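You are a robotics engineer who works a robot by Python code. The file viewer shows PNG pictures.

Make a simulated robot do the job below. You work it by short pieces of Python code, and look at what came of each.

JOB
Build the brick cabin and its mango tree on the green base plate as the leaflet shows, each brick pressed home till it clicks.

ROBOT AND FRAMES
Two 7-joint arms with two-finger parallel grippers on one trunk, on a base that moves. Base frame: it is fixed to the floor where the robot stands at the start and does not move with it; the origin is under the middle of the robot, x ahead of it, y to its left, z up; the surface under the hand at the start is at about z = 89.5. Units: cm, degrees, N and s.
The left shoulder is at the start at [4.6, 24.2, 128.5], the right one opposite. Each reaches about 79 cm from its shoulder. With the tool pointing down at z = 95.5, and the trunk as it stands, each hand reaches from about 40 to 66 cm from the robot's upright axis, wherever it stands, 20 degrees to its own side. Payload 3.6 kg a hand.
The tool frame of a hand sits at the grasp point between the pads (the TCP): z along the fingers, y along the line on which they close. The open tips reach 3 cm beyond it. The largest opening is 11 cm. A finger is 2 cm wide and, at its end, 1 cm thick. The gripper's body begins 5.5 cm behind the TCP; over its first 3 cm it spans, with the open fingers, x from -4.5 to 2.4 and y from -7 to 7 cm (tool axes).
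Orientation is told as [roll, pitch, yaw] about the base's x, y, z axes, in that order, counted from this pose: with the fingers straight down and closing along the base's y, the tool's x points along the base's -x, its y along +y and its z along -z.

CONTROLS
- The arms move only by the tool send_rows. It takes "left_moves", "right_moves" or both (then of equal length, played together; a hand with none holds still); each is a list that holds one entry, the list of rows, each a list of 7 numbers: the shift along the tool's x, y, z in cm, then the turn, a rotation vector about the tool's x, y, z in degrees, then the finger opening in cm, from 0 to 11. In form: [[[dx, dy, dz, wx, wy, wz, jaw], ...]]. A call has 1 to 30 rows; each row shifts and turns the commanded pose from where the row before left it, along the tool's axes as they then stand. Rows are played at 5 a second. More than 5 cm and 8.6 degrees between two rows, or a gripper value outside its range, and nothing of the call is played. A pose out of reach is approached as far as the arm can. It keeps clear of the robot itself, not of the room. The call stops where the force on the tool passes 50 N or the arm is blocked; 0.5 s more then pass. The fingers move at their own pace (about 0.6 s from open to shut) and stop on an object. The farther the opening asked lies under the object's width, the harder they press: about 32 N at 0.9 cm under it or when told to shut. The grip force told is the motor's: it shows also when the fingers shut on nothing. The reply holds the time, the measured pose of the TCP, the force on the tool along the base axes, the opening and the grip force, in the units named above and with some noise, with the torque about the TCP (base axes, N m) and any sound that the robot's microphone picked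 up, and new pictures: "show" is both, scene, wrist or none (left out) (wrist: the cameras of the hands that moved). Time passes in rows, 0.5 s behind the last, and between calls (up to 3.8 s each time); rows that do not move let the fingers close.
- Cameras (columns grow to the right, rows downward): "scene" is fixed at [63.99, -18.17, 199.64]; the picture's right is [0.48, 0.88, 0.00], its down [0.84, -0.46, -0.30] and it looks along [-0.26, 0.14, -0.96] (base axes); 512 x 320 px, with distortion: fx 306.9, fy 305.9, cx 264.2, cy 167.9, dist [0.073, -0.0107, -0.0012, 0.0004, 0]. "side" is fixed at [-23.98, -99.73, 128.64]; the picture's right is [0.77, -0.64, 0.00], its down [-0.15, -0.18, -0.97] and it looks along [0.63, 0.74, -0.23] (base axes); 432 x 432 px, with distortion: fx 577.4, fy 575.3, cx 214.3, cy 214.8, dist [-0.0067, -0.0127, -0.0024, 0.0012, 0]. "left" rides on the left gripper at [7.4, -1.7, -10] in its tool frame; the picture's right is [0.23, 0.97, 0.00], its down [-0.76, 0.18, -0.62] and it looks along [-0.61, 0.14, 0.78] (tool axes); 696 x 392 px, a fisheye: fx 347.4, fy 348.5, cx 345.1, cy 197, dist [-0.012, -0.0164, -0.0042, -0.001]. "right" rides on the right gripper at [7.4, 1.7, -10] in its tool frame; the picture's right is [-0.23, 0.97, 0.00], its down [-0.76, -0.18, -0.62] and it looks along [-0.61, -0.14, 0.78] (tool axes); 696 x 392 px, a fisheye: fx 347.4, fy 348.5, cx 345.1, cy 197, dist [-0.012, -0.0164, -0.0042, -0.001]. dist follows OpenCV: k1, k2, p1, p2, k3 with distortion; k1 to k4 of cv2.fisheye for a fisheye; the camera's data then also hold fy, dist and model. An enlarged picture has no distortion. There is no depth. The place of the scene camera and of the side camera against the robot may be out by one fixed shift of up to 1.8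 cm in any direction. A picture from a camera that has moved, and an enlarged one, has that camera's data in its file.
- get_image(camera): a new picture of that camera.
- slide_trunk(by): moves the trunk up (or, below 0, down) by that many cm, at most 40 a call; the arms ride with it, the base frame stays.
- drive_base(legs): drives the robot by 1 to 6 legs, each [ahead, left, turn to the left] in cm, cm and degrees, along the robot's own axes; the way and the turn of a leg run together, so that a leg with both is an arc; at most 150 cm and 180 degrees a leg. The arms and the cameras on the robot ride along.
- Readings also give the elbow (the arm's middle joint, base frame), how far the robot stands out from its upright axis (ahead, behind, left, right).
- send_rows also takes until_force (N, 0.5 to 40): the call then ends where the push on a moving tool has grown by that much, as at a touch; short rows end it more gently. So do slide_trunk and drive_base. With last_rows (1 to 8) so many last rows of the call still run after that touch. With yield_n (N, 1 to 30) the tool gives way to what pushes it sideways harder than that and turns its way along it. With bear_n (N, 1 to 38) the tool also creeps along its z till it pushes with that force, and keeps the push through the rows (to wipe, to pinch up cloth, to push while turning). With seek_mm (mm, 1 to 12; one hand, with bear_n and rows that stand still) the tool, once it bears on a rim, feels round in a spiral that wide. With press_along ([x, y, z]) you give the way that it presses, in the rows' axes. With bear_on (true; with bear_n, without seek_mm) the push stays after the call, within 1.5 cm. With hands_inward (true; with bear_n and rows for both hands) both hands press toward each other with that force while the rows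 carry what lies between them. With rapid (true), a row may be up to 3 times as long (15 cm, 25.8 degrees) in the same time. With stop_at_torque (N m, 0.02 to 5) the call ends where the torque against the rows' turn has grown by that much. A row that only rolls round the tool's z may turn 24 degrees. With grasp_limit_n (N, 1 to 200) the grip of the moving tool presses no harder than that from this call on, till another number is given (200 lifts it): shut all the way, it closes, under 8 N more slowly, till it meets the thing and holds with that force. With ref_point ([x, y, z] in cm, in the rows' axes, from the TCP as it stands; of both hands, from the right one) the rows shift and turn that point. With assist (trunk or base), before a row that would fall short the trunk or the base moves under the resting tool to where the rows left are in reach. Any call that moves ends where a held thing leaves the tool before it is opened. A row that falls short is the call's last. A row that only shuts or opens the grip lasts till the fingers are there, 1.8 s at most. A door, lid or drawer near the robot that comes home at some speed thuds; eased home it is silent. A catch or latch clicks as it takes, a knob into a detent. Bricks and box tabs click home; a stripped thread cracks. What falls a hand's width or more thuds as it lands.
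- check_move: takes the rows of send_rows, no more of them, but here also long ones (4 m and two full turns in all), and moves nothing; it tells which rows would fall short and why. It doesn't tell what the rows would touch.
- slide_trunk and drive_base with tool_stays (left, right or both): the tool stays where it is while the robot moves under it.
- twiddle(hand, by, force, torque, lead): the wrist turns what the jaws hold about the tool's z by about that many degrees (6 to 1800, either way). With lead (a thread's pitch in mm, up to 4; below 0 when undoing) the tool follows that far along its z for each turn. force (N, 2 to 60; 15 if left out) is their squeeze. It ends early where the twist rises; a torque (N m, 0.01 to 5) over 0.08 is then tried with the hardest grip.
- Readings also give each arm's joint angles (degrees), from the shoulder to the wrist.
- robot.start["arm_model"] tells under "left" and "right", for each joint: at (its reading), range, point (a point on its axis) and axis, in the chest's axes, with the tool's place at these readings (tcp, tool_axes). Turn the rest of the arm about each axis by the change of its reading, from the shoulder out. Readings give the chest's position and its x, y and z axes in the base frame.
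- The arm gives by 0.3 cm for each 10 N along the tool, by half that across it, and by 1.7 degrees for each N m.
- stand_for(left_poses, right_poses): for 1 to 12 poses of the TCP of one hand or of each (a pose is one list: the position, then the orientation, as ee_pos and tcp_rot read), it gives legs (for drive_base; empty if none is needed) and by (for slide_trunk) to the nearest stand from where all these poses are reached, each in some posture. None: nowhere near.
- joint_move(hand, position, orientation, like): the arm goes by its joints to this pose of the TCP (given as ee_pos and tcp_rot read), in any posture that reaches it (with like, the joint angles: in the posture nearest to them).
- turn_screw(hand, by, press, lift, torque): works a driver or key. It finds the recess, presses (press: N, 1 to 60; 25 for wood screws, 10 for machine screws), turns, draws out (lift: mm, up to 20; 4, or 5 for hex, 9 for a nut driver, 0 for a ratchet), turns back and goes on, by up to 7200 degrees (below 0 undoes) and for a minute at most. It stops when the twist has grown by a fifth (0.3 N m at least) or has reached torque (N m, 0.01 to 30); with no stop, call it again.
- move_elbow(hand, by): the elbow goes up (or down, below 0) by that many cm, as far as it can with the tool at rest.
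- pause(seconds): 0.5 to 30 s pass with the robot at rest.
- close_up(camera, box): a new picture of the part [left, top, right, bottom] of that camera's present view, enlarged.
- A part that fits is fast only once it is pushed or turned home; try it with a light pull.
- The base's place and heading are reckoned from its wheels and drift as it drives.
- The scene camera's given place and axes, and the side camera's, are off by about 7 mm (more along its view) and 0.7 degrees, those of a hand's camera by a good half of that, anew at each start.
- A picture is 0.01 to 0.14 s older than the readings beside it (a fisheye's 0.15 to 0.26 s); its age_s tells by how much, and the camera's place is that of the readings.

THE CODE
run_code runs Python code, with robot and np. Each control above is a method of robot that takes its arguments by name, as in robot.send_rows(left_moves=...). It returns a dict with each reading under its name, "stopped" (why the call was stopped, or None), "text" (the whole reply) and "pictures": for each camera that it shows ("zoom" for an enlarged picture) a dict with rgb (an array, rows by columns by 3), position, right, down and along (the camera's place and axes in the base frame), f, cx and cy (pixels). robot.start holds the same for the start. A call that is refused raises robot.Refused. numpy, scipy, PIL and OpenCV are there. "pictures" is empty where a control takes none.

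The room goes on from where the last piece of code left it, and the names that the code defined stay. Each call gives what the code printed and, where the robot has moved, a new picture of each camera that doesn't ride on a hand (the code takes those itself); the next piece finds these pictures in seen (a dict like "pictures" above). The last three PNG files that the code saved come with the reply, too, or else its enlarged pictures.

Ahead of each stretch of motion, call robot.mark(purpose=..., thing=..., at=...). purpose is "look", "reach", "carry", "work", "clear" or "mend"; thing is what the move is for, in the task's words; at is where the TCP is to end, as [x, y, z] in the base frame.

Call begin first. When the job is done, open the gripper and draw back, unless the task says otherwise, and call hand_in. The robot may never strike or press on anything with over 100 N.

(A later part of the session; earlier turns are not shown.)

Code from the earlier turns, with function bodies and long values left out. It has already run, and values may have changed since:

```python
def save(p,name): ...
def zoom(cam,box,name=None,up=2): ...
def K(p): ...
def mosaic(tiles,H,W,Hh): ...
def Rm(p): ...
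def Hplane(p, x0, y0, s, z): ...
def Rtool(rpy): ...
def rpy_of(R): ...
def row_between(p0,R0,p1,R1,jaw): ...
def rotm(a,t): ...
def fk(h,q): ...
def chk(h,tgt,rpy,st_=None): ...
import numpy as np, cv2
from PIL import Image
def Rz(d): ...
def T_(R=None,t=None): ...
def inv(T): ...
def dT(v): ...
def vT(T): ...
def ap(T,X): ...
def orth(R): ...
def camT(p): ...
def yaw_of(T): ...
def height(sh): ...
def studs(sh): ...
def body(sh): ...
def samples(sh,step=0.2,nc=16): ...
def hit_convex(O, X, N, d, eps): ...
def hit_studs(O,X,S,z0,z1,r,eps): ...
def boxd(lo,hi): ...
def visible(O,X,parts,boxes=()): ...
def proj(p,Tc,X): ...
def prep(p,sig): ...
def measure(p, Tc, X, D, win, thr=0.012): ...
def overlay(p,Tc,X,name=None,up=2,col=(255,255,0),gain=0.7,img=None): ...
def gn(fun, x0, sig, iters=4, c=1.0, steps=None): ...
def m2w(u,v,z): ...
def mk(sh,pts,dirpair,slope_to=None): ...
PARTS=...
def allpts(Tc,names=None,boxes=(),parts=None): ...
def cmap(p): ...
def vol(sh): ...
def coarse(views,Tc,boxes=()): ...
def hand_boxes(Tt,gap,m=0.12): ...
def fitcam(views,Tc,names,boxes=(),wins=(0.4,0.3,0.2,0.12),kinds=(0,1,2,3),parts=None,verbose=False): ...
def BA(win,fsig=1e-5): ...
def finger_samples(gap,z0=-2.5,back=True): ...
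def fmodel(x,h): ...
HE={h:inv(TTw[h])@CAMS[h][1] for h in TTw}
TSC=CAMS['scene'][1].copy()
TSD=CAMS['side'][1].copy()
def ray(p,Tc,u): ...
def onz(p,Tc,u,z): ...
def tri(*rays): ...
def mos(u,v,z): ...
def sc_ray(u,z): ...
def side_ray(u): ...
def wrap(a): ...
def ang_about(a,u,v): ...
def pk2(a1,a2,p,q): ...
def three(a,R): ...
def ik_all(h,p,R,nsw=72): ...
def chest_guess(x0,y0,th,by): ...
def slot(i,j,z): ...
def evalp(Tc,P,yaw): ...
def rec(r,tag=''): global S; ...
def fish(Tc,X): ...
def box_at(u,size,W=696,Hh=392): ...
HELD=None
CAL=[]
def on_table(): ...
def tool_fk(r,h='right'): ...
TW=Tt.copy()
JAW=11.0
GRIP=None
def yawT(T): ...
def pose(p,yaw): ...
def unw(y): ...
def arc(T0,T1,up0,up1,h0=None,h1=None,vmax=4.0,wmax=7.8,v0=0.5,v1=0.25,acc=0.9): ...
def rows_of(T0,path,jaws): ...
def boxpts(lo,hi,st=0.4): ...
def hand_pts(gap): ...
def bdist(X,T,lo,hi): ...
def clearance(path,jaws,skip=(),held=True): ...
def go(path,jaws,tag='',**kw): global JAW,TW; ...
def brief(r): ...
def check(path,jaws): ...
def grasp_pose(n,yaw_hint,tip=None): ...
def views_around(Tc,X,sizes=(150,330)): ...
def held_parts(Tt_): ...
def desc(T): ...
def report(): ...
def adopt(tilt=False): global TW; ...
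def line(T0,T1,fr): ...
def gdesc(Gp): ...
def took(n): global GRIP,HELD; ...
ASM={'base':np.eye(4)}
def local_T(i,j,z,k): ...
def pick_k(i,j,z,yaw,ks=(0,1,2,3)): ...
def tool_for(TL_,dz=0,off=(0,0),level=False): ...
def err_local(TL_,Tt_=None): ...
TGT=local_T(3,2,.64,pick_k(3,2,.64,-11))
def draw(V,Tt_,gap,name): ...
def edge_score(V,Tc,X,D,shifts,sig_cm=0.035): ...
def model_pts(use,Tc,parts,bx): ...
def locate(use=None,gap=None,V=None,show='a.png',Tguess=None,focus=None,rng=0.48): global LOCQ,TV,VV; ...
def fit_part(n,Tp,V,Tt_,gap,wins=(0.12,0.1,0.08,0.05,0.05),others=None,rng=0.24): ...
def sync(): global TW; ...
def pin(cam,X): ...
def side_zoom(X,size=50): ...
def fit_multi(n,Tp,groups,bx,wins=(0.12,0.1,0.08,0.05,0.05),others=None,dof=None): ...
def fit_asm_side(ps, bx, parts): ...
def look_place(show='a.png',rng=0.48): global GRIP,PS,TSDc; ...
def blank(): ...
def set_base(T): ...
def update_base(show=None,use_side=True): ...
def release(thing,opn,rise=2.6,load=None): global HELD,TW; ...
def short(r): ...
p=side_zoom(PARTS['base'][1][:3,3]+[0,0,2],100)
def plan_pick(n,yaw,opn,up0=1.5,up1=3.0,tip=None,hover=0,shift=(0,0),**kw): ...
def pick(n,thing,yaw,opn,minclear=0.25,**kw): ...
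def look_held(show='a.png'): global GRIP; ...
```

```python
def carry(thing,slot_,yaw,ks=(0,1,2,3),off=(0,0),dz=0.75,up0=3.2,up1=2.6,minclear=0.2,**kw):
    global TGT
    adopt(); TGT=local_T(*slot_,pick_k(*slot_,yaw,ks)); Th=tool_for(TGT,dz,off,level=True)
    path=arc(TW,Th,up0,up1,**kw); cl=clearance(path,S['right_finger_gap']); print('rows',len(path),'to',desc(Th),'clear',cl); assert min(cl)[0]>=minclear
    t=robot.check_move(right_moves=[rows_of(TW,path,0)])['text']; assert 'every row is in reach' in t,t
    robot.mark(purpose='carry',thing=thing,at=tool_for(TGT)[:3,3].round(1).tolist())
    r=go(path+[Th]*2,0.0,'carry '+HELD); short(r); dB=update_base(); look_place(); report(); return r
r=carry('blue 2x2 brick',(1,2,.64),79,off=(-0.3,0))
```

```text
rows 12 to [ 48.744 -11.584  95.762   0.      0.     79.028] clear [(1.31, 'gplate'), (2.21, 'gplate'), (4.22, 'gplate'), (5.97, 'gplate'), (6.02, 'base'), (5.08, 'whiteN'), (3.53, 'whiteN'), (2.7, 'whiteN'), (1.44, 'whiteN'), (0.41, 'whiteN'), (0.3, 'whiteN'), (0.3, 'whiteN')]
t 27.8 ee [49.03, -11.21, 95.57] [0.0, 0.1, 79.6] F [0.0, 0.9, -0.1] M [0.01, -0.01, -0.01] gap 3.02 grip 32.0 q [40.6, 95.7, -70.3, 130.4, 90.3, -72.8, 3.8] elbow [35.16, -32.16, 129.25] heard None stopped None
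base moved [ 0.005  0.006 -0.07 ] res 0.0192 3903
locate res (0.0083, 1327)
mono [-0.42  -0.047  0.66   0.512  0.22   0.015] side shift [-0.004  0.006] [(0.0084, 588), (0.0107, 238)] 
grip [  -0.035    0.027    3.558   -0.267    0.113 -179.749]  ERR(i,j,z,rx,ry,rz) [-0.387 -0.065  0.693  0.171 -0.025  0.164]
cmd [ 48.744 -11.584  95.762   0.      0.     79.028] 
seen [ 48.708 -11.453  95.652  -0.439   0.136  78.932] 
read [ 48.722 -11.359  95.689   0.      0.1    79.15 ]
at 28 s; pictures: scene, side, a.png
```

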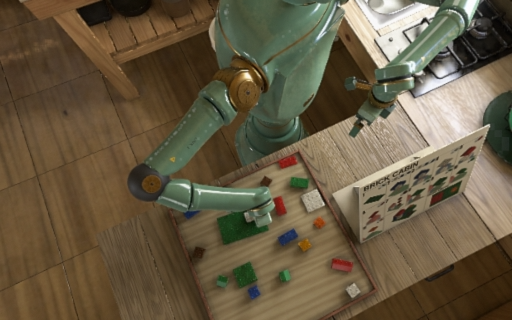

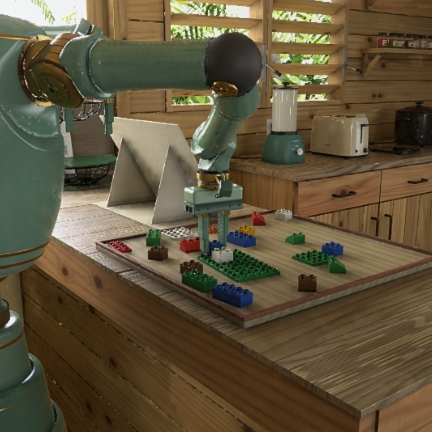

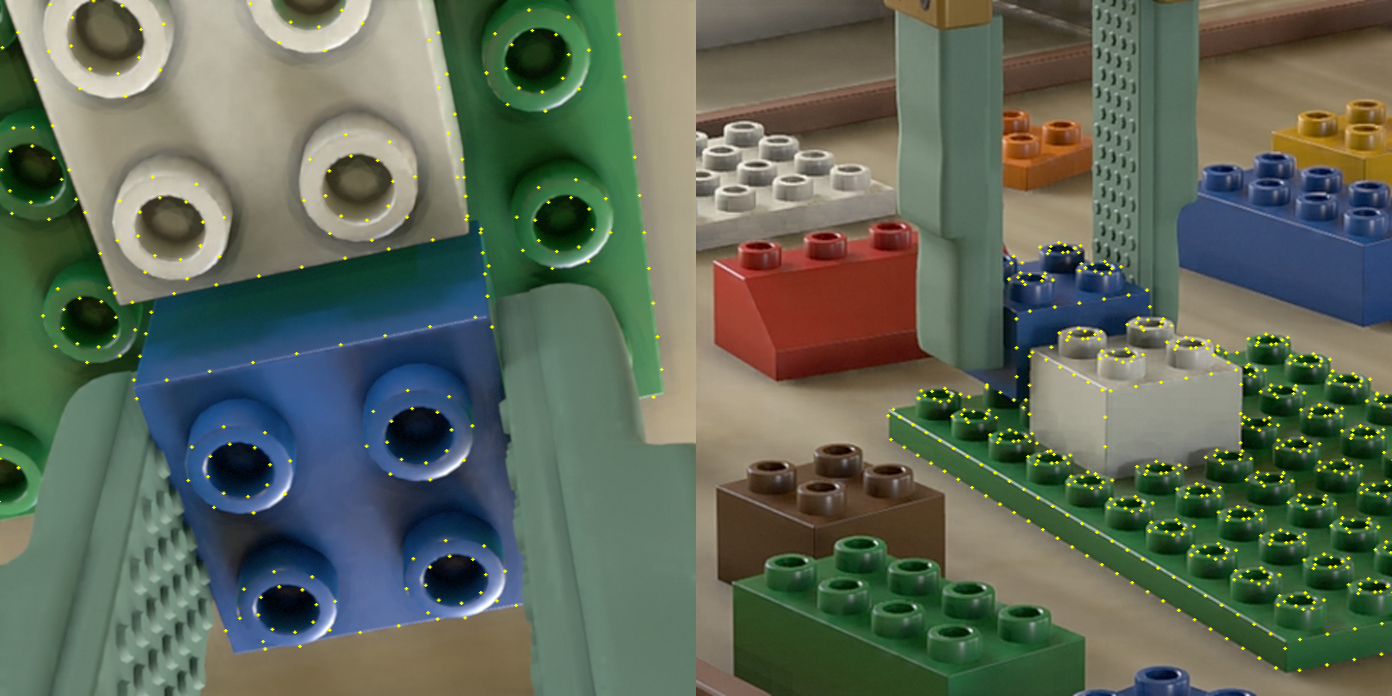

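```python
def shift_pose(e,dz,T0=None,fix_rot=True):
    # pose of the tool that takes the held part from its measured error e to (0,0,dz)
    T0=TW if T0 is None else T0; Rb=PARTS['base'][1][:3,:3]; b=ap(T0,GRIP[:3,3])
    R=Rz(-e[5])@T0[:3,:3] if fix_rot else T0[:3,:3]
    return T_(R,b+Rb@np.array([-e[0],-e[1],dz-e[2]])-R@GRIP[:3,3])
def seat(thing,dz=0.22,off=(0,0),force=4,look=True):
    global TW
    adopt(); e=err_local(TGT); e[:2]-=off
    robot.mark(purpose='work',thing=thing,at=tool_for(TGT)[:3,3].round(1).tolist())
    z0=e[2]; far=np.hypot(e[0],e[1])>0.15
    zs=([z0-0.03,max(0.55,z0-0.1)] if far else [max(0.55,z0-0.1)])+[0.5,0.42,0.33,dz,dz,dz]
    path=[shift_pose(e,z) for z in zs]
    if far: path[0]=shift_pose(e*[0.7,0.7,1,1,1,1],zs[0])
    r=go(path,0.0,'seat '+HELD,until_force=force); short(r)
    if r['stopped']: TW=shift_pose(e,0.38,T0=adoptT)  if False else T_(None,[0,0,0.38-dz])@TW
    if look: look_place(rng=0.24); report()
    return r
def press(thing,f=20,n=5,**kw):
    global TW
    adopt(); z=err_local(TGT)[2]
    robot.mark(purpose='work',thing=thing,at=tool_for(TGT)[:3,3].round(1).tolist())
    r=go([TW.copy() for _ in range(n)],0.0,'press '+HELD,bear_n=f,**kw); short(r)
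    if r.get('heard'): TW=T_(None,[0,0,-z])@TW
    look_place(rng=0.24); return r
r=seat('blue 2x2 brick')
```

```text
t 29.7 ee [49.19, -11.71, 95.23] [0.0, 0.1, 79.6] F [-1.3, 0.2, 1.3] M [0.02, 0.03, -0.01] gap 3.02 grip 32.2 q [40.2, 96.0, -70.6, 129.6, 90.0, -71.6, 2.5] elbow [35.37, -31.82, 129.37] heard None stopped stopped in row 7 (right hand): the force on the tool changed by as much as was asked; the commanded pose now lies on the row's line, as far along as the tool got
locate res (0.0082, 1359)
mono [ 0.053  0.114  0.405  0.242 -0.27   0.024] side shift [-0.011 -0.002] [(0.0085, 526), (0.0124, 211)] 
grip [  -0.031    0.03     3.559   -0.341    0.116 -179.786]  ERR(i,j,z,rx,ry,rz) [ 0.059  0.105  0.424  0.069 -0.063  0.128]
cmd [ 48.698 -11.845  95.339   0.      0.     78.768] 
seen [ 48.796 -11.917  95.385  -0.411   0.177  78.934] 
read [ 48.878 -11.861  95.349   0.      0.1    79.15 ]
at 30 s; pictures: scene, side, a.png
```

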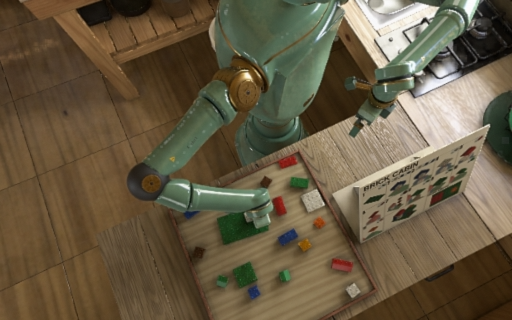

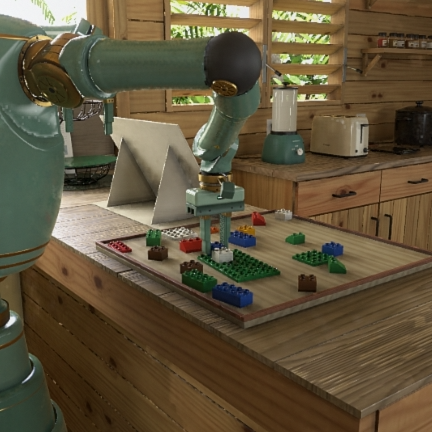

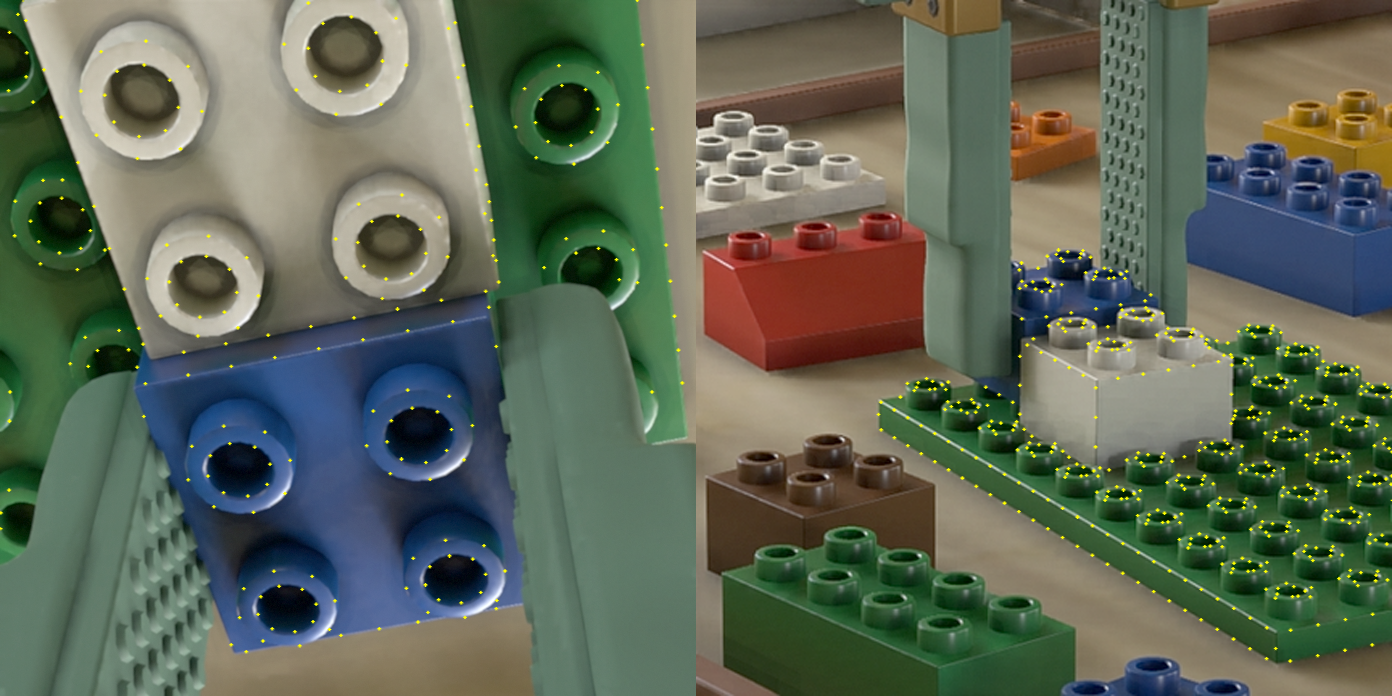

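```python
def nudge(thing,dz=0.24,force=4,lift=0.1,gain=1.0):
    global TW
    adopt(); e=err_local(TGT); e[:2]*=gain
    if abs(e[5])<0.25: e[5]=0
    z0=e[2]; zs=[z0+lift,z0+lift,0.42,0.33,dz,dz,dz]
    path=[shift_pose(e,z) for z in zs]
    r=go(path,0.0,'nudge '+HELD,until_force=force); short(r)
    if r['stopped']: TW=T_(None,[0,0,0.38-dz])@TW
    look_place(rng=0.24); report(); return r
r=nudge('blue 2x2 brick')
```

```text
t 31.2 ee [48.96, -11.6, 95.35] [-0.1, 0.1, 79.6] F [0.8, 0.7, 3.0] M [0.01, -0.02, 0.0] gap 3.02 grip 32.4 q [40.0, 96.1, -70.8, 130.0, 89.4, -71.2, 2.9] elbow [35.37, -31.82, 129.37] heard None stopped None
locate res (0.0079, 1330)
mono [-0.013  0.011  0.283  0.719 -0.213 -0.061] side shift [ 0.027 -0.004] [(0.0096, 560), (0.0127, 228)] 
grip [  -0.035    0.02     3.564   -0.165    0.181 -179.584]  ERR(i,j,z,rx,ry,rz) [ 0.022 -0.01   0.341  0.379  0.038  0.359]
cmd [ 48.705 -11.839  95.201   0.      0.     78.934] 
seen [ 48.671 -11.863  95.307  -0.545   0.14   78.961] 
read [ 48.649 -11.749  95.469  -0.1     0.1    79.15 ]
at 31 s; pictures: scene, side, a.png
```

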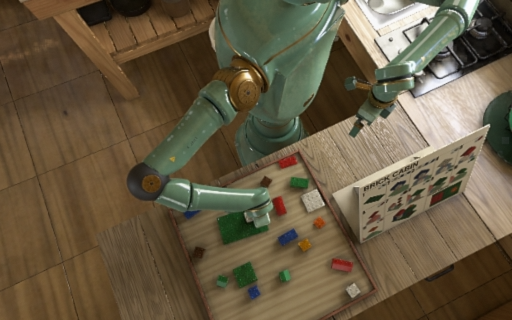

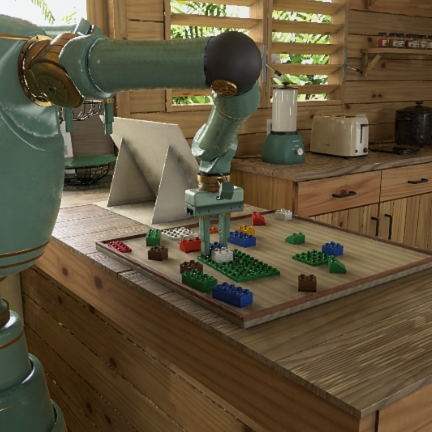

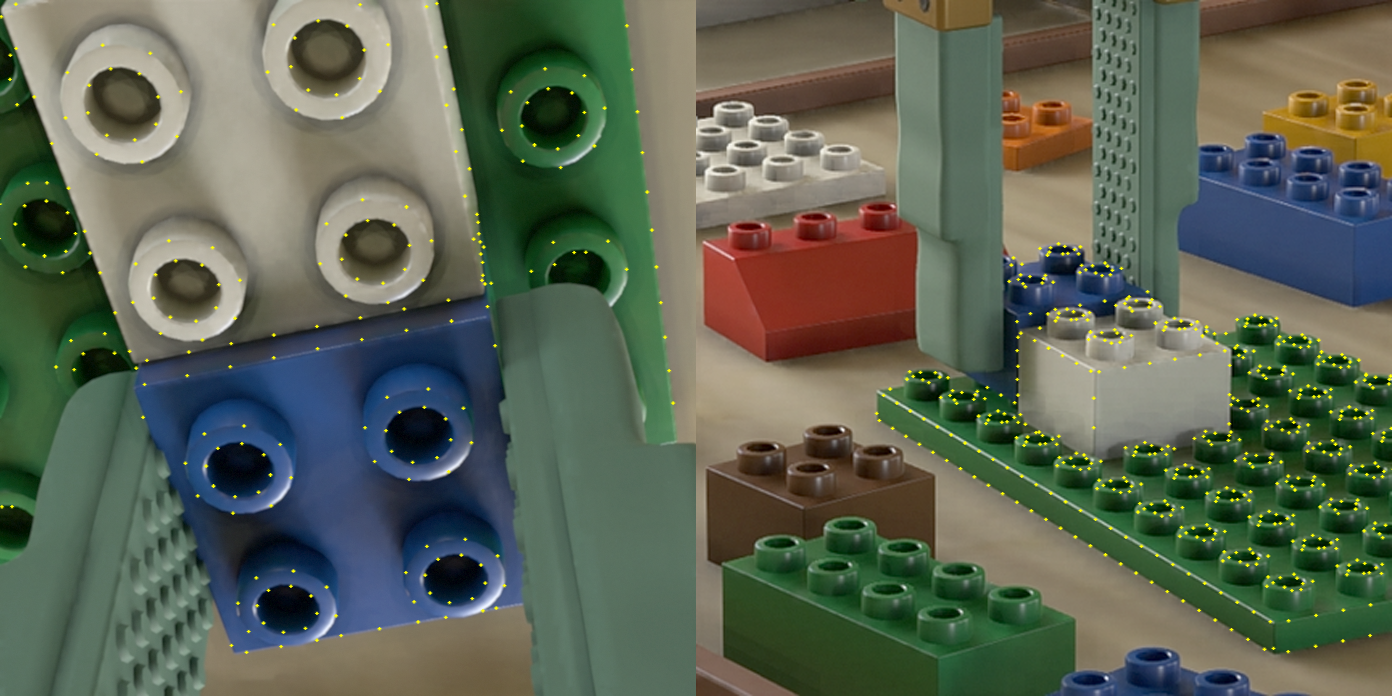

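```python
r=press('blue 2x2 brick')
```

```text
t 32.4 ee [48.99, -11.54, 94.88] [-0.1, 0.2, 79.6] F [-0.8, -0.9, 21.2] M [-0.04, 0.13, -0.04] gap 3.02 grip 32.0 q [39.7, 95.5, -70.9, 129.3, 88.9, -71.0, 2.8] elbow [35.32, -31.94, 129.1] heard click stopped None
locate res (0.0081, 1301)
mono [ 0.032 -0.008  0.005  0.369 -0.162  0.181] side shift [ 0.028 -0.007] [(0.0105, 551), (0.0164, 196)] 
grip [  -0.018    0.03     3.552   -0.342    0.122 -179.547]  ERR(i,j,z,rx,ry,rz) [ 0.04  -0.015  0.014  0.195 -0.11   0.404]
at 32 s; pictures: scene, side, a.png
```

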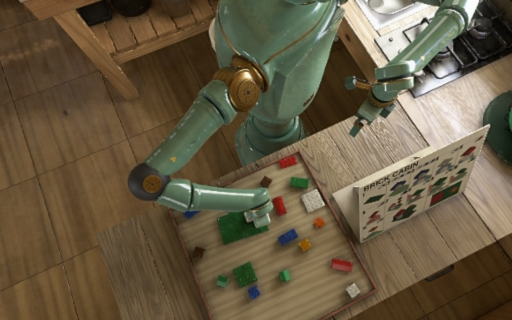

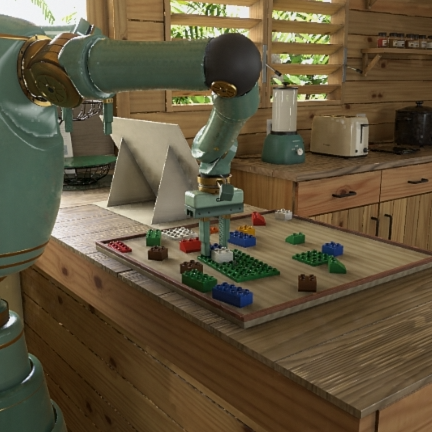

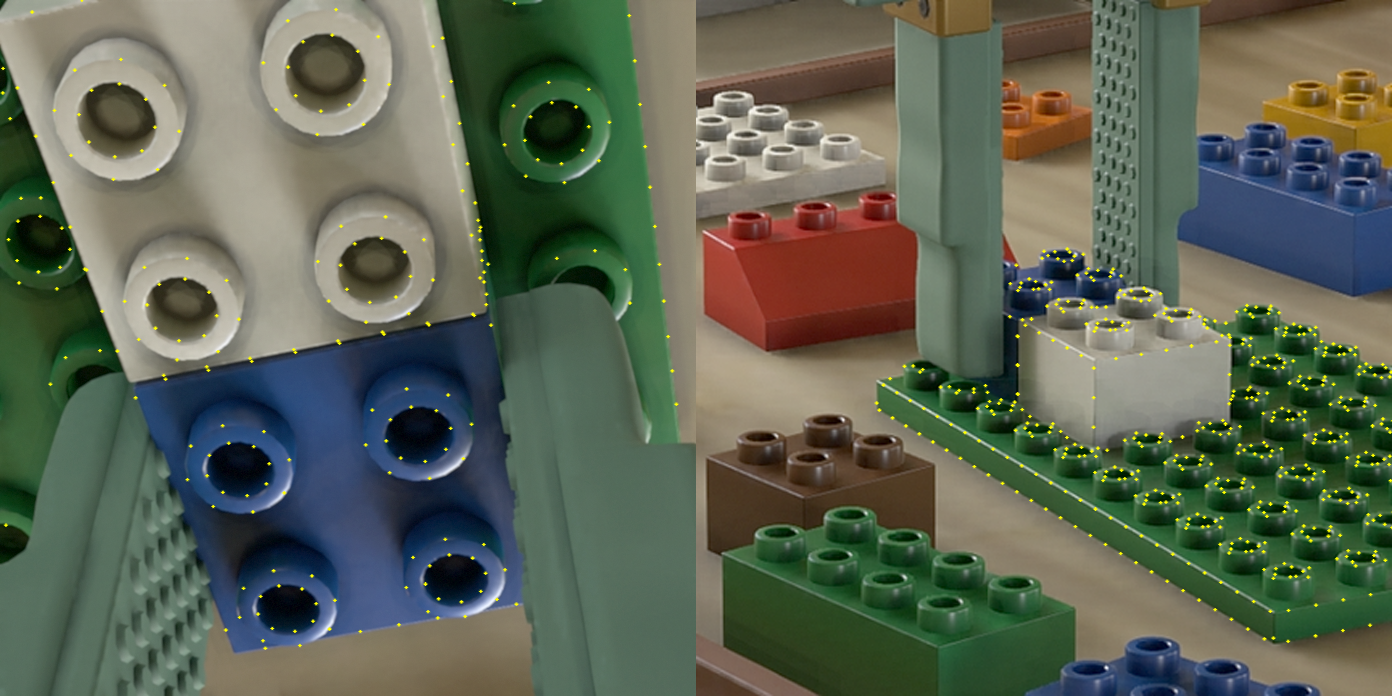

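```python
r=release('blue 2x2 brick',4.4); dB=update_base(); TW=dB@TW
r=pick('blue4A','blue 2x4 brick',0,7.6,tip=0.75)
```

```text
t 34.4 ee [49.15, -11.53, 97.46] [-0.1, 0.2, 79.6] F [0.0, 0.4, 0.1] M [0.01, 0.02, 0.01] gap 4.45 grip 0.1 q [41.1, 98.1, -68.0, 131.8, 93.9, -74.3, 2.9] elbow [34.6, -32.48, 130.25] heard None stopped None
base moved [ 0.007  0.019 -0.069] res 0.0192 4074
blue4A rows 16 min clearance (0.6, 'blue4A') end [(1.58, 'blue4A'), (0.66, 'blue4A'), (0.6, 'blue4A'), (0.6, 'blue4A')]
t 39.5 ee [60.6, -6.72, 94.37] [-0.3, 0.1, 0.9] F [0.1, 0.2, 1.5] M [-0.01, -0.03, -0.01] gap 6.23 grip 32.6 q [42.6, 73.2, -56.8, 106.1, 100.0, -93.1, 80.0] elbow [41.29, -27.08, 119.87] heard None stopped None
locate res (0.0116, 491)
mono [ -0.063  -0.      3.704   0.177   0.178 -90.426] grip [ -0.047   0.004   3.681   0.177   0.178 -90.426] res 0.0077 1196
cmd [60.464 -6.995 94.494  0.     0.     0.041] 
seen [60.371 -6.961 94.442 -0.248  0.058  0.458] 
read [60.327 -6.96  94.489 -0.3    0.1    0.45 ]
at 40 s; pictures: scene, side, a.png
```

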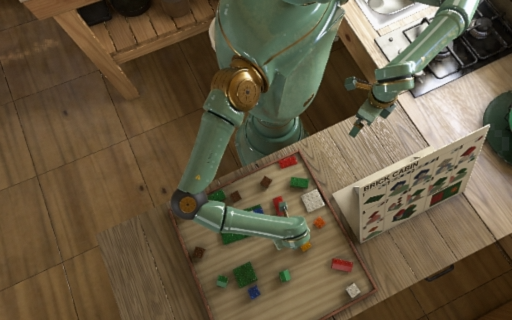

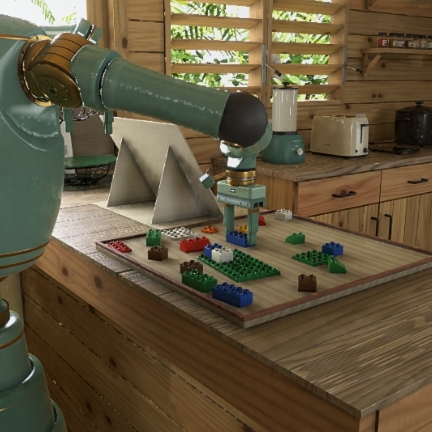

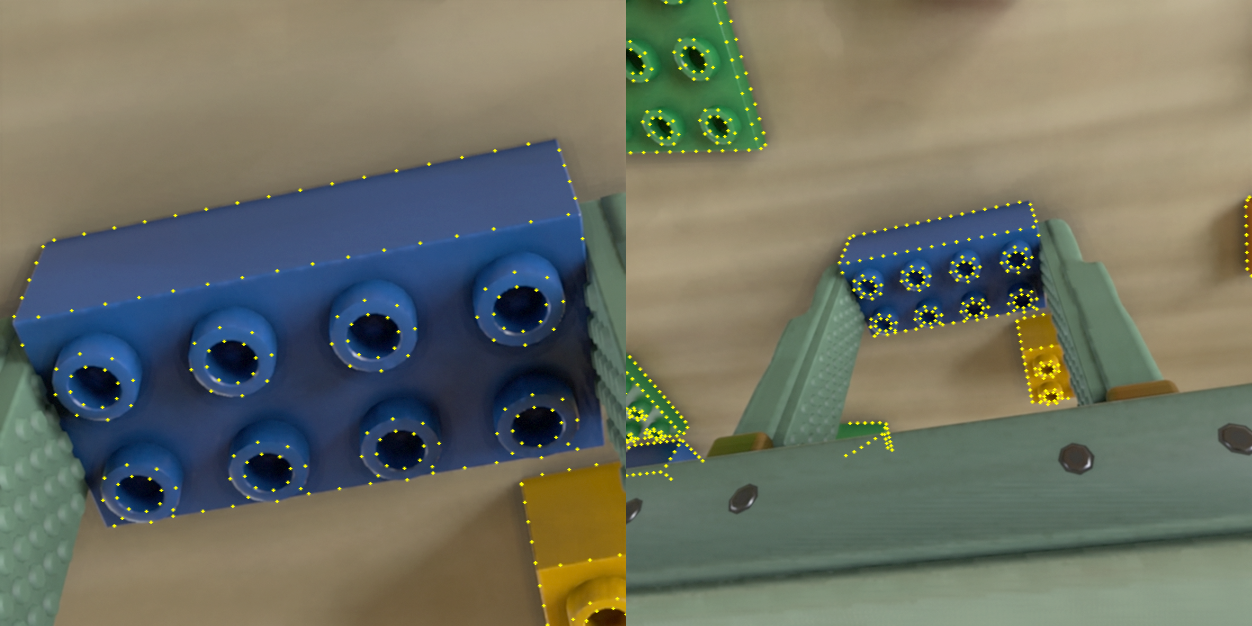

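```python
def carry(thing,slot_,yaw,ks=(0,1,2,3),off=(0,0),dz=0.68,up0=3.2,up1=2.6,minclear=0.2,close=0.25,**kw):
    global TGT,TW
    adopt(); TGT=local_T(*slot_,pick_k(*slot_,yaw,ks)); beside=any(off)
    Th=tool_for(TGT,dz+(0.35 if beside else 0),off,level=True)
    path=arc(TW,Th,up0,up1-(0.35 if beside else 0),v1=0.5 if beside else 0.25,**kw); cl=clearance(path,S['right_finger_gap'])
    if beside: path+=[tool_for(TGT,dz+a,np.array(off)*b,level=True) for a,b in ((0.12,(1+close)/2),(0,close))]
    print('rows',len(path),'to',desc(path[-1]),'clear',[c[0] for c in cl],min(cl)); assert min(cl)[0]>=minclear
    t=robot.check_move(right_moves=[rows_of(TW,path,0)])['text']; assert 'every row is in reach' in t,t
    robot.mark(purpose='carry',thing=thing,at=tool_for(TGT)[:3,3].round(1).tolist())
    r=go(path+[path[-1]]*2,0.0,'carry '+HELD); short(r); look_place(); report(); return r
r=carry('blue 2x4 brick',(2,4,.64),-11,ks=(0,2),off=(0,0.35))
```

```text
rows 12 to [ 51.602 -14.025  95.762   0.      0.    -10.623] clear [1.81, 1.89, 3.48, 5.07, 4.85, 3.6, 2.22, 0.85, 0.35, 0.35] (0.35, 'blueB')
t 42.4 ee [51.91, -13.79, 95.54] [0.0, -0.3, -10.4] F [0.3, 0.1, -0.2] M [0.0, -0.02, 0.01] gap 6.23 grip 32.1 q [35.8, 96.5, -64.5, 123.2, 94.8, -70.2, 84.5] elbow [35.28, -32.13, 129.85] heard None stopped None
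locate res (0.0094, 1460)
mono [-0.043  0.143  0.642  0.52   0.054 -0.5  ] side shift [-0.008 -0.001] [(0.009, 1030), (0.0124, 393)] 
grip [ -0.09    0.007   3.722   0.673   0.264 -90.414]  ERR(i,j,z,rx,ry,rz) [-0.047  0.173  0.619  0.964  0.223 -0.407]
cmd [ 51.602 -14.025  95.762   0.      0.    -10.623] 
seen [ 51.634 -13.983  95.741  -0.04   -0.289 -11.041] 
read [ 51.581 -13.962  95.659  -0.     -0.3   -10.85 ]
at 42 s; pictures: scene, side, a.png
```

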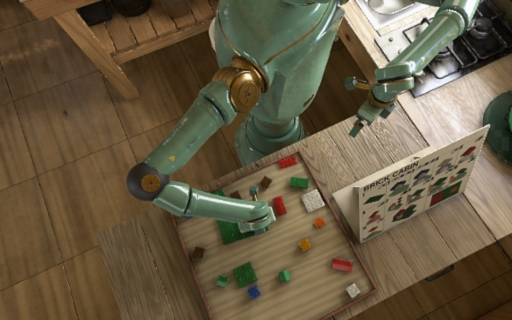

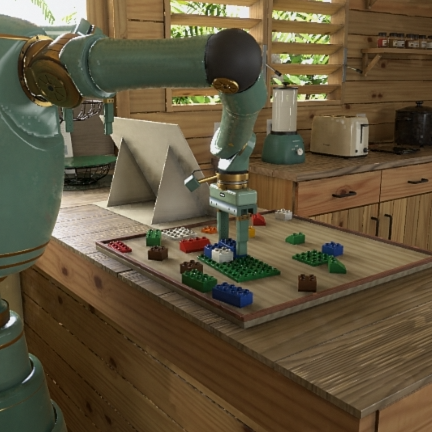

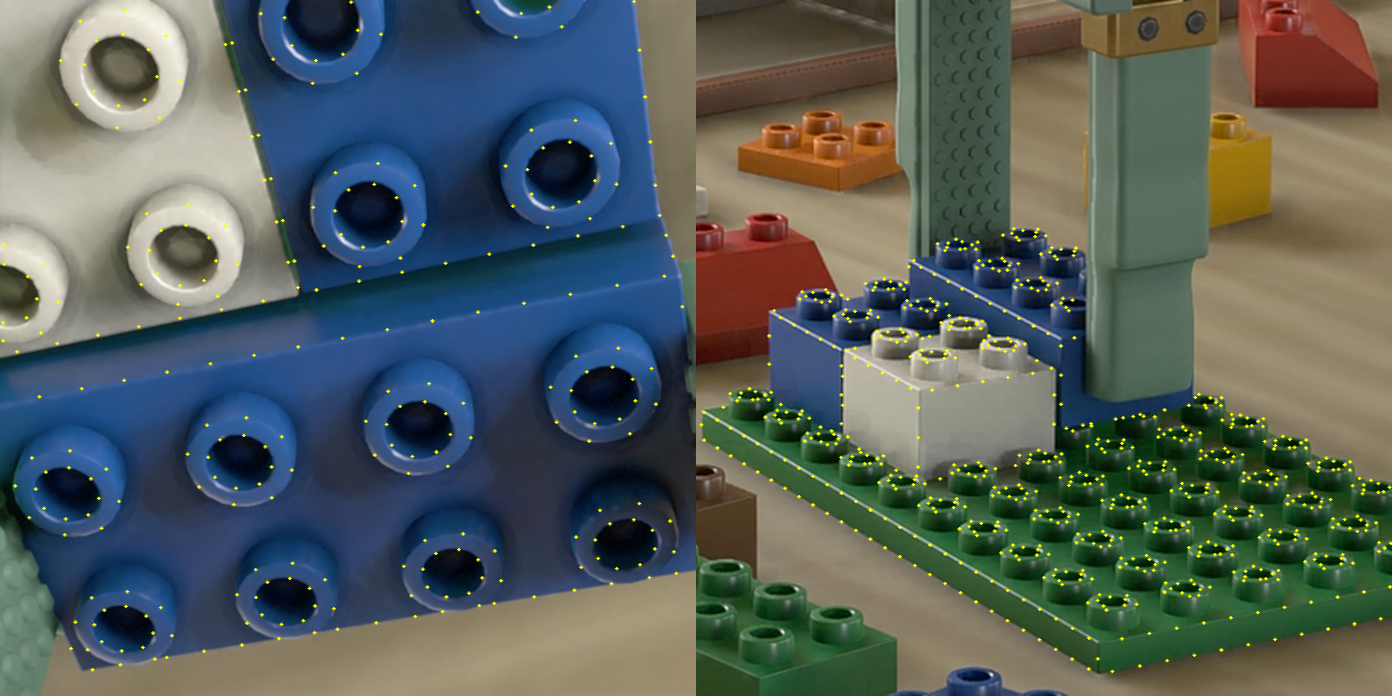

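```python
def seat(thing,dz=0.24,off=(0,0),force=5,look=True):
    global TW
    adopt(); e=err_local(TGT); e[:2]-=off
    robot.mark(purpose='work',thing=thing,at=tool_for(TGT)[:3,3].round(1).tolist())
    z0=e[2]; zs=[max(0.55,z0-0.08),0.5,0.42,0.33,dz,dz,dz]
    path=[shift_pose(e,z) for z in zs]
    r=go(path,0.0,'seat '+HELD,until_force=force); short(r)
    if r['stopped']: TW=T_(None,[0,0,0.38-dz])@TW
    if look: look_place(rng=0.24); report()
    return r
r=seat('blue 2x4 brick')
```

```text
t 44.0 ee [51.87, -13.69, 95.48] [0.0, -0.2, -10.0] F [-0.2, 0.0, 3.2] M [-0.04, 0.01, -0.04] gap 6.23 grip 32.1 q [35.6, 96.3, -64.7, 123.2, 94.2, -69.8, 84.2] elbow [35.12, -31.95, 129.48] heard None stopped None
locate res (0.0095, 1463)
mono [ 0.011  0.009  0.336  0.593  0.07  -0.129] side shift [-0.025 -0.009] [(0.0082, 1003), (0.0136, 392)] 
grip [ -0.047   0.014   3.679   0.371   0.215 -90.529]  ERR(i,j,z,rx,ry,rz) [ 0.003  0.004  0.345  0.716  0.171 -0.134]
cmd [ 51.455 -13.996  95.362   0.      0.    -10.634] 
seen [ 51.496 -14.014  95.425  -0.046  -0.343 -10.653] 
read [ 51.542 -13.862  95.599   0.     -0.2   -10.45 ]
at 44 s; pictures: scene, side, a.png
```

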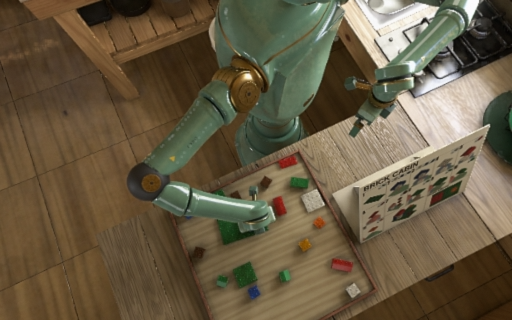

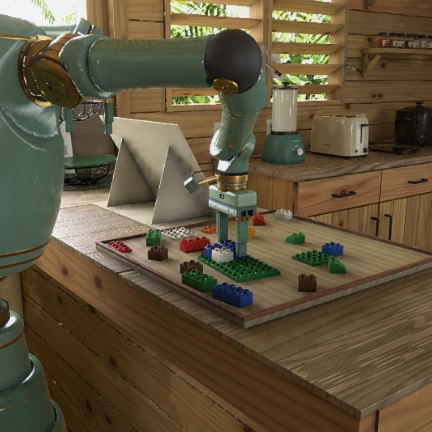

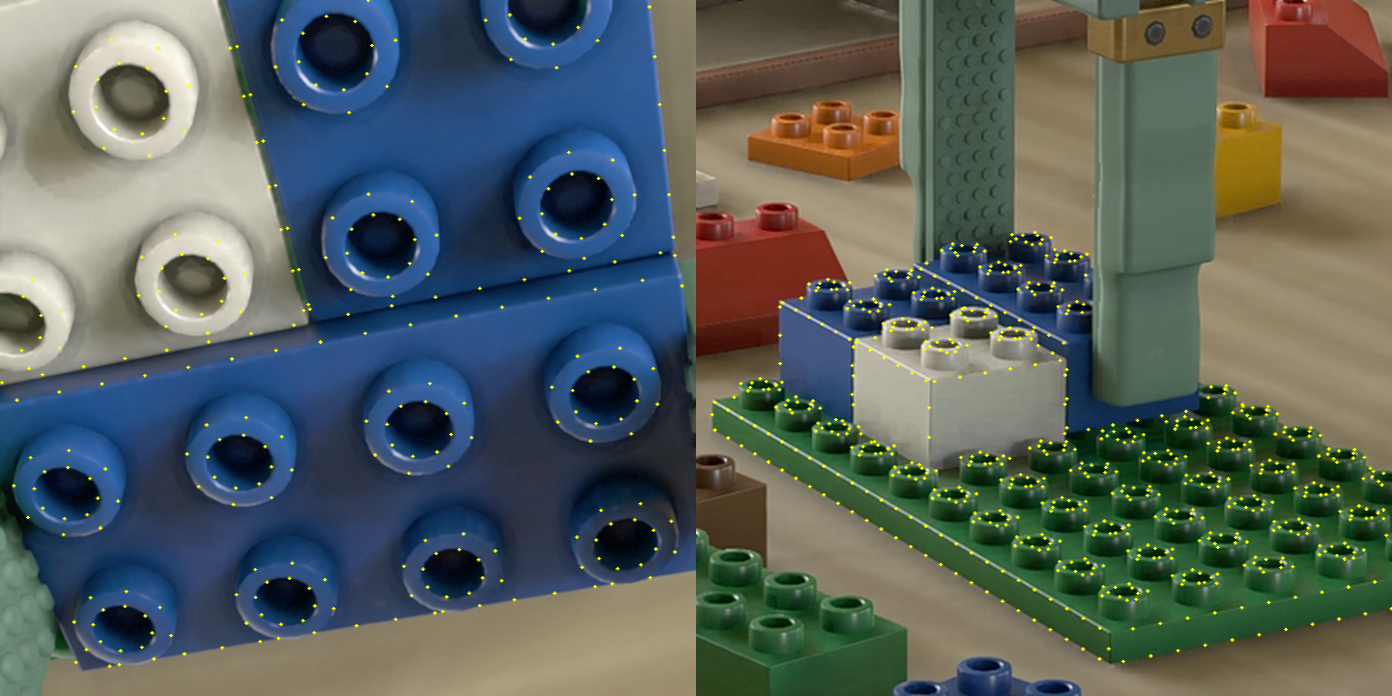

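```python
r=press('blue 2x4 brick',f=26)
```

```text
t 45.2 ee [51.81, -13.77, 95.07] [-0.2, -0.4, -10.1] F [-0.5, -2.3, 22.8] M [-0.07, 0.12, 0.01] gap 6.23 grip 32.2 q [35.2, 95.7, -64.8, 122.6, 93.4, -69.6, 84.3] elbow [35.51, -32.1, 129.54] heard click stopped None
locate res (0.0094, 1464)
mono [ 0.012  0.01   0.012  0.742 -0.044 -0.273] side shift [-0.026 -0.008] [(0.0082, 989), (0.0155, 325)] 
grip [ -0.04    0.006   3.677   0.087   0.012 -90.644]  ERR(i,j,z,rx,ry,rz) [ 0.008 -0.001  0.02   0.631 -0.011 -0.259]
at 45 s; pictures: scene, side, a.png
```

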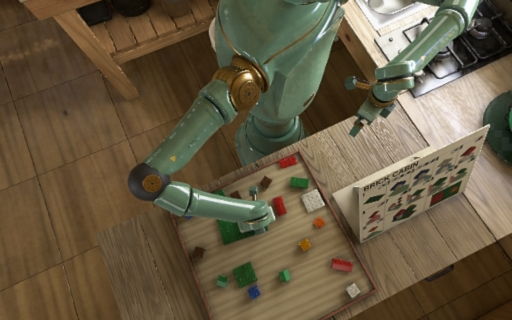

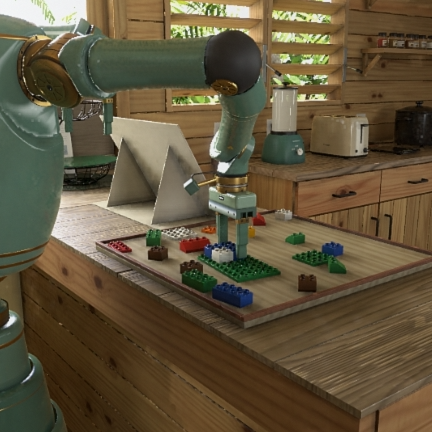

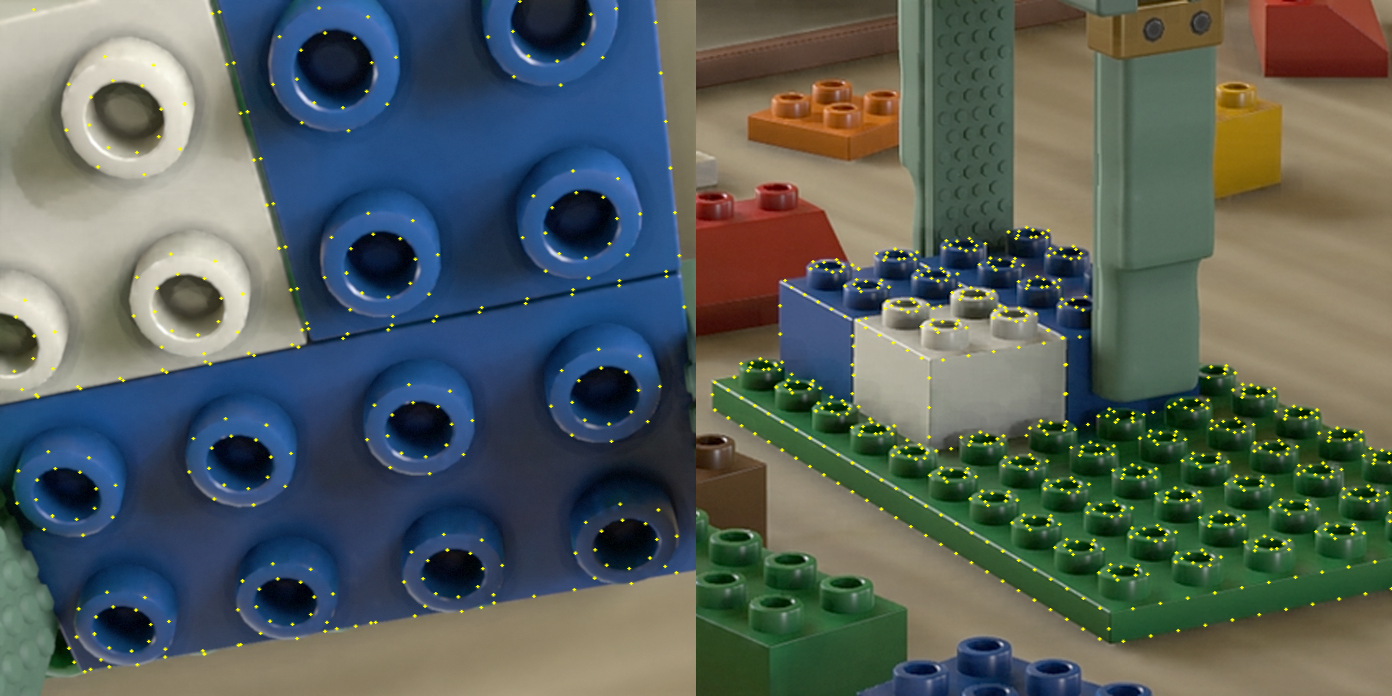

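```python
r=release('blue 2x4 brick',7.6); dB=update_base(); TW=dB@TW
Tg_=grasp_pose('whiteF',6,0.75); Tm=pose([73.0,-2.5,101.0],2)
path=arc(TW,Tm,1.2,0.0,h0=3,h1=0.5,v1=1.0); N=len(path); jaws=[7.6+(4.4-7.6)*min(1,k/(N-3)) for k in range(N)]
print(clearance(path,jaws)); check(path,jaws)
robot.mark(purpose='reach',thing='far white 2x2 brick',at=Tg_[:3,3].round(1).tolist())
r=go(path,jaws,'toward whiteF'); short(r)
r=rec(robot.slide_trunk(by=-15,tool_stays='right'),'trunk'); print(r['text']); blank()
```

```text
t 47.2 ee [51.74, -13.76, 97.38] [-0.1, 0.1, -10.1] F [1.0, -0.5, 0.0] M [0.01, -0.03, 0.01] gap 7.65 grip 0.1 q [36.3, 98.6, -62.5, 124.9, 98.1, -72.2, 83.9] elbow [34.49, -32.44, 130.96] heard None stopped None
base moved [ 0.029  0.074 -0.031] res 0.0202 3018
[(2.03, 'blue4A'), (3.06, 'blue4A'), (3.72, 'blue4A'), (5.04, 'blue4A'), (5.61, 'yellow'), (5.2, 'yellow'), (5.24, 'yellow'), (5.32, 'yellow'), (5.91, 'yellow'), (5.66, 'redF'), (5.11, 'redF')]
every row is in reach
t 49.9 ee [73.1, -1.92, 100.76] [0.0, 0.1, 2.8] F [-1.0, -0.2, -0.2] M [0.01, -0.01, 0.01] gap 4.43 grip 0.0 q [60.7, 51.5, -51.0, 75.5, 106.9, -117.5, 75.0] elbow [48.72, -17.81, 118.05] heard None stopped None
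clock: 52.8
left_ee_pos: [42.36, 28.11, 101.95]
left_tcp_rot: [0.0, 0.0, 22.4]
left_force: [-0.6, -0.1, 0.7]
left_moment: [0.02, -0.03, 0.01]
left_finger_gap: 11.01
left_grip_force: 0.1
left_joint angles: [134.6, 6.9, -104.3, 113.5, 141.8, -82.6, 121.0]
left_elbow: [32.56, 54.21, 129.67]
right_ee_pos: [73.14, -1.97, 100.79]
right_tcp_rot: [0.0, 0.0, 2.7]
right_force: [0.2, 0.5, 0.1]
right_moment: [-0.01, -0.01, -0.03]
right_finger_gap: 4.43
right_grip_force: 0.1
right_joint angles: [87.2, 62.2, -58.0, 89.6, 137.1, -140.6, 98.5]
right_elbow: [52.29, -19.66, 110.66]
trunk travel left (down, up): [-24.8, 51.5]
robot x, y, heading: [9.66, 17.47, 22.5]
stands out: [56.9, 29.8, 31.8, 57.7]
chest position: [15.94, 19.96, 113.72]
chest axes: [[0.9065, 0.3732, -0.1973], [-0.3807, 0.9247, 0.0002], [0.1825, 0.0749, 0.9803]]
at 53 s; pictures: scene, side, z.png
```

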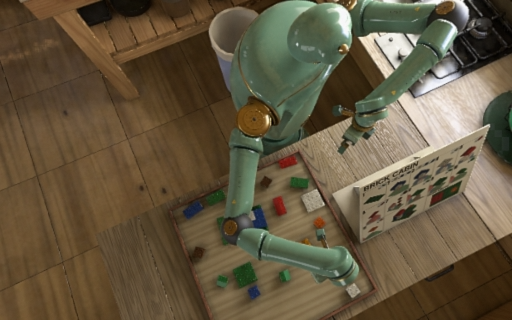

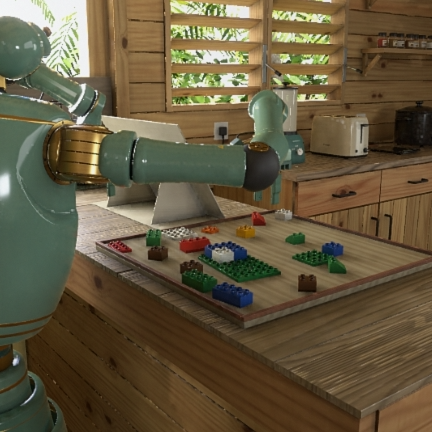

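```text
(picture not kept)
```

```python
locate(V=views_around(TW@HE['right'],np.array([78,2,92.]),(200,392)),show='a.png'); report()
Tg,path,jaws,c=plan_pick('whiteF',6,4.4,up0=0,up1=2.8,tip=0.75,h0=0.3,h1=3.5); check(path,jaws)
```

```text
locate res (0.0095, 783)
cmd [ 73.   -2.5 101.    0.    0.    2. ] 
seen [ 72.984  -2.397 100.798  -0.075  -0.062   2.162] 
read [ 72.904  -2.309 100.909   0.      0.      2.25 ]
whiteF rows 10 min clearance (0.6, 'whiteF') end [(1.41, 'whiteF'), (0.62, 'whiteF'), (0.6, 'whiteF'), (0.6, 'whiteF')]
every row is in reach
at 53 s; pictures: scene, side, a.png
```

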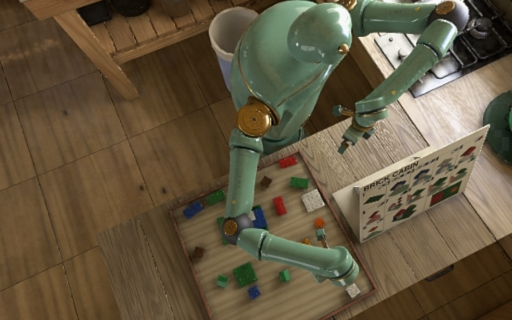

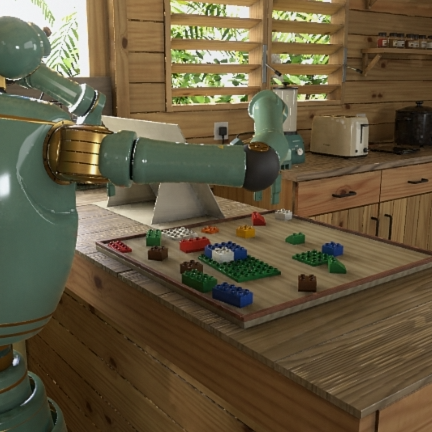

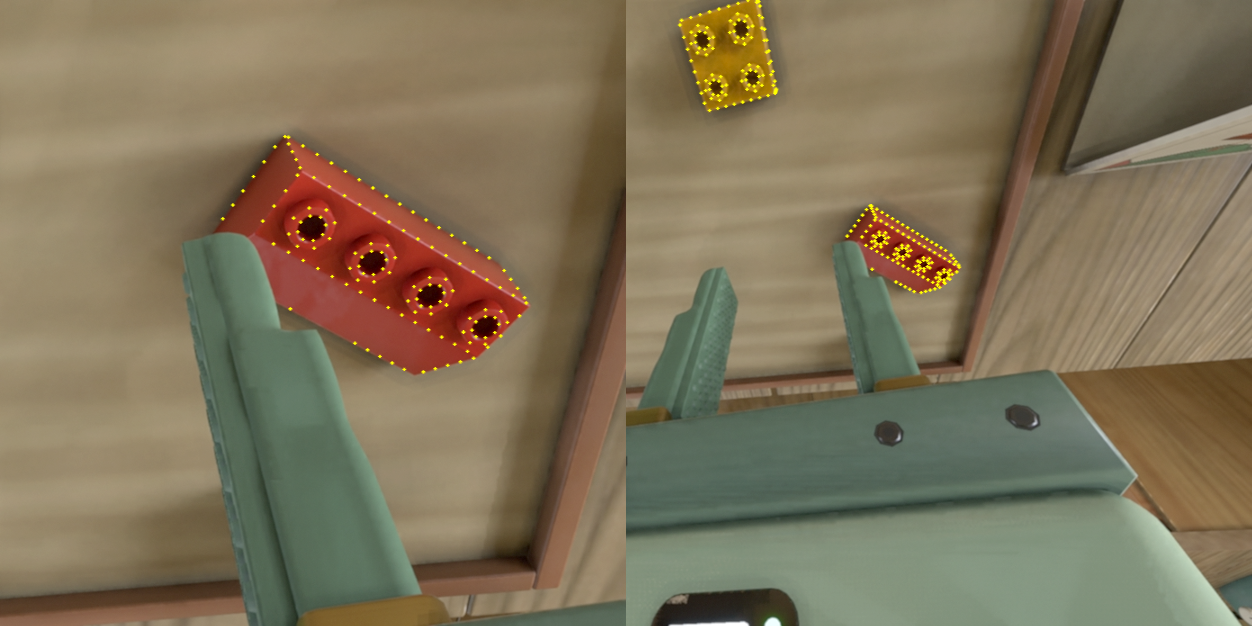

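```python
adopt()
r=pick('whiteF','far white 2x2 brick',6,4.4,up0=0,up1=2.8,tip=0.75,h0=0.3,h1=3.5)
```

```text
whiteF rows 10 min clearance (0.6, 'whiteF') end [(1.41, 'whiteF'), (0.62, 'whiteF'), (0.6, 'whiteF'), (0.6, 'whiteF')]
t 56.4 ee [84.86, 3.58, 94.28] [-0.1, 0.2, 6.7] F [-0.7, 0.7, 0.2] M [0.04, 0.0, 0.0] gap 3.06 grip 32.1 q [88.6, 33.5, -51.1, 41.7, 104.1, -127.6, 62.3] elbow [57.75, -5.6, 108.9] heard None stopped None
locate res (0.0066, 77)
mono [ -0.003   0.017   3.557   0.558   0.09  -90.055] grip [ -0.039   0.008   3.61    0.558   0.09  -90.055] res 0.0099 701
cmd [84.65   2.832 94.494  0.     0.     6.312] 
seen [84.619  3.039 94.371 -0.052 -0.01   6.369] 
read [84.667  3.149 94.399 -0.1    0.2    6.25 ]
at 56 s; pictures: scene, side, a.png
```

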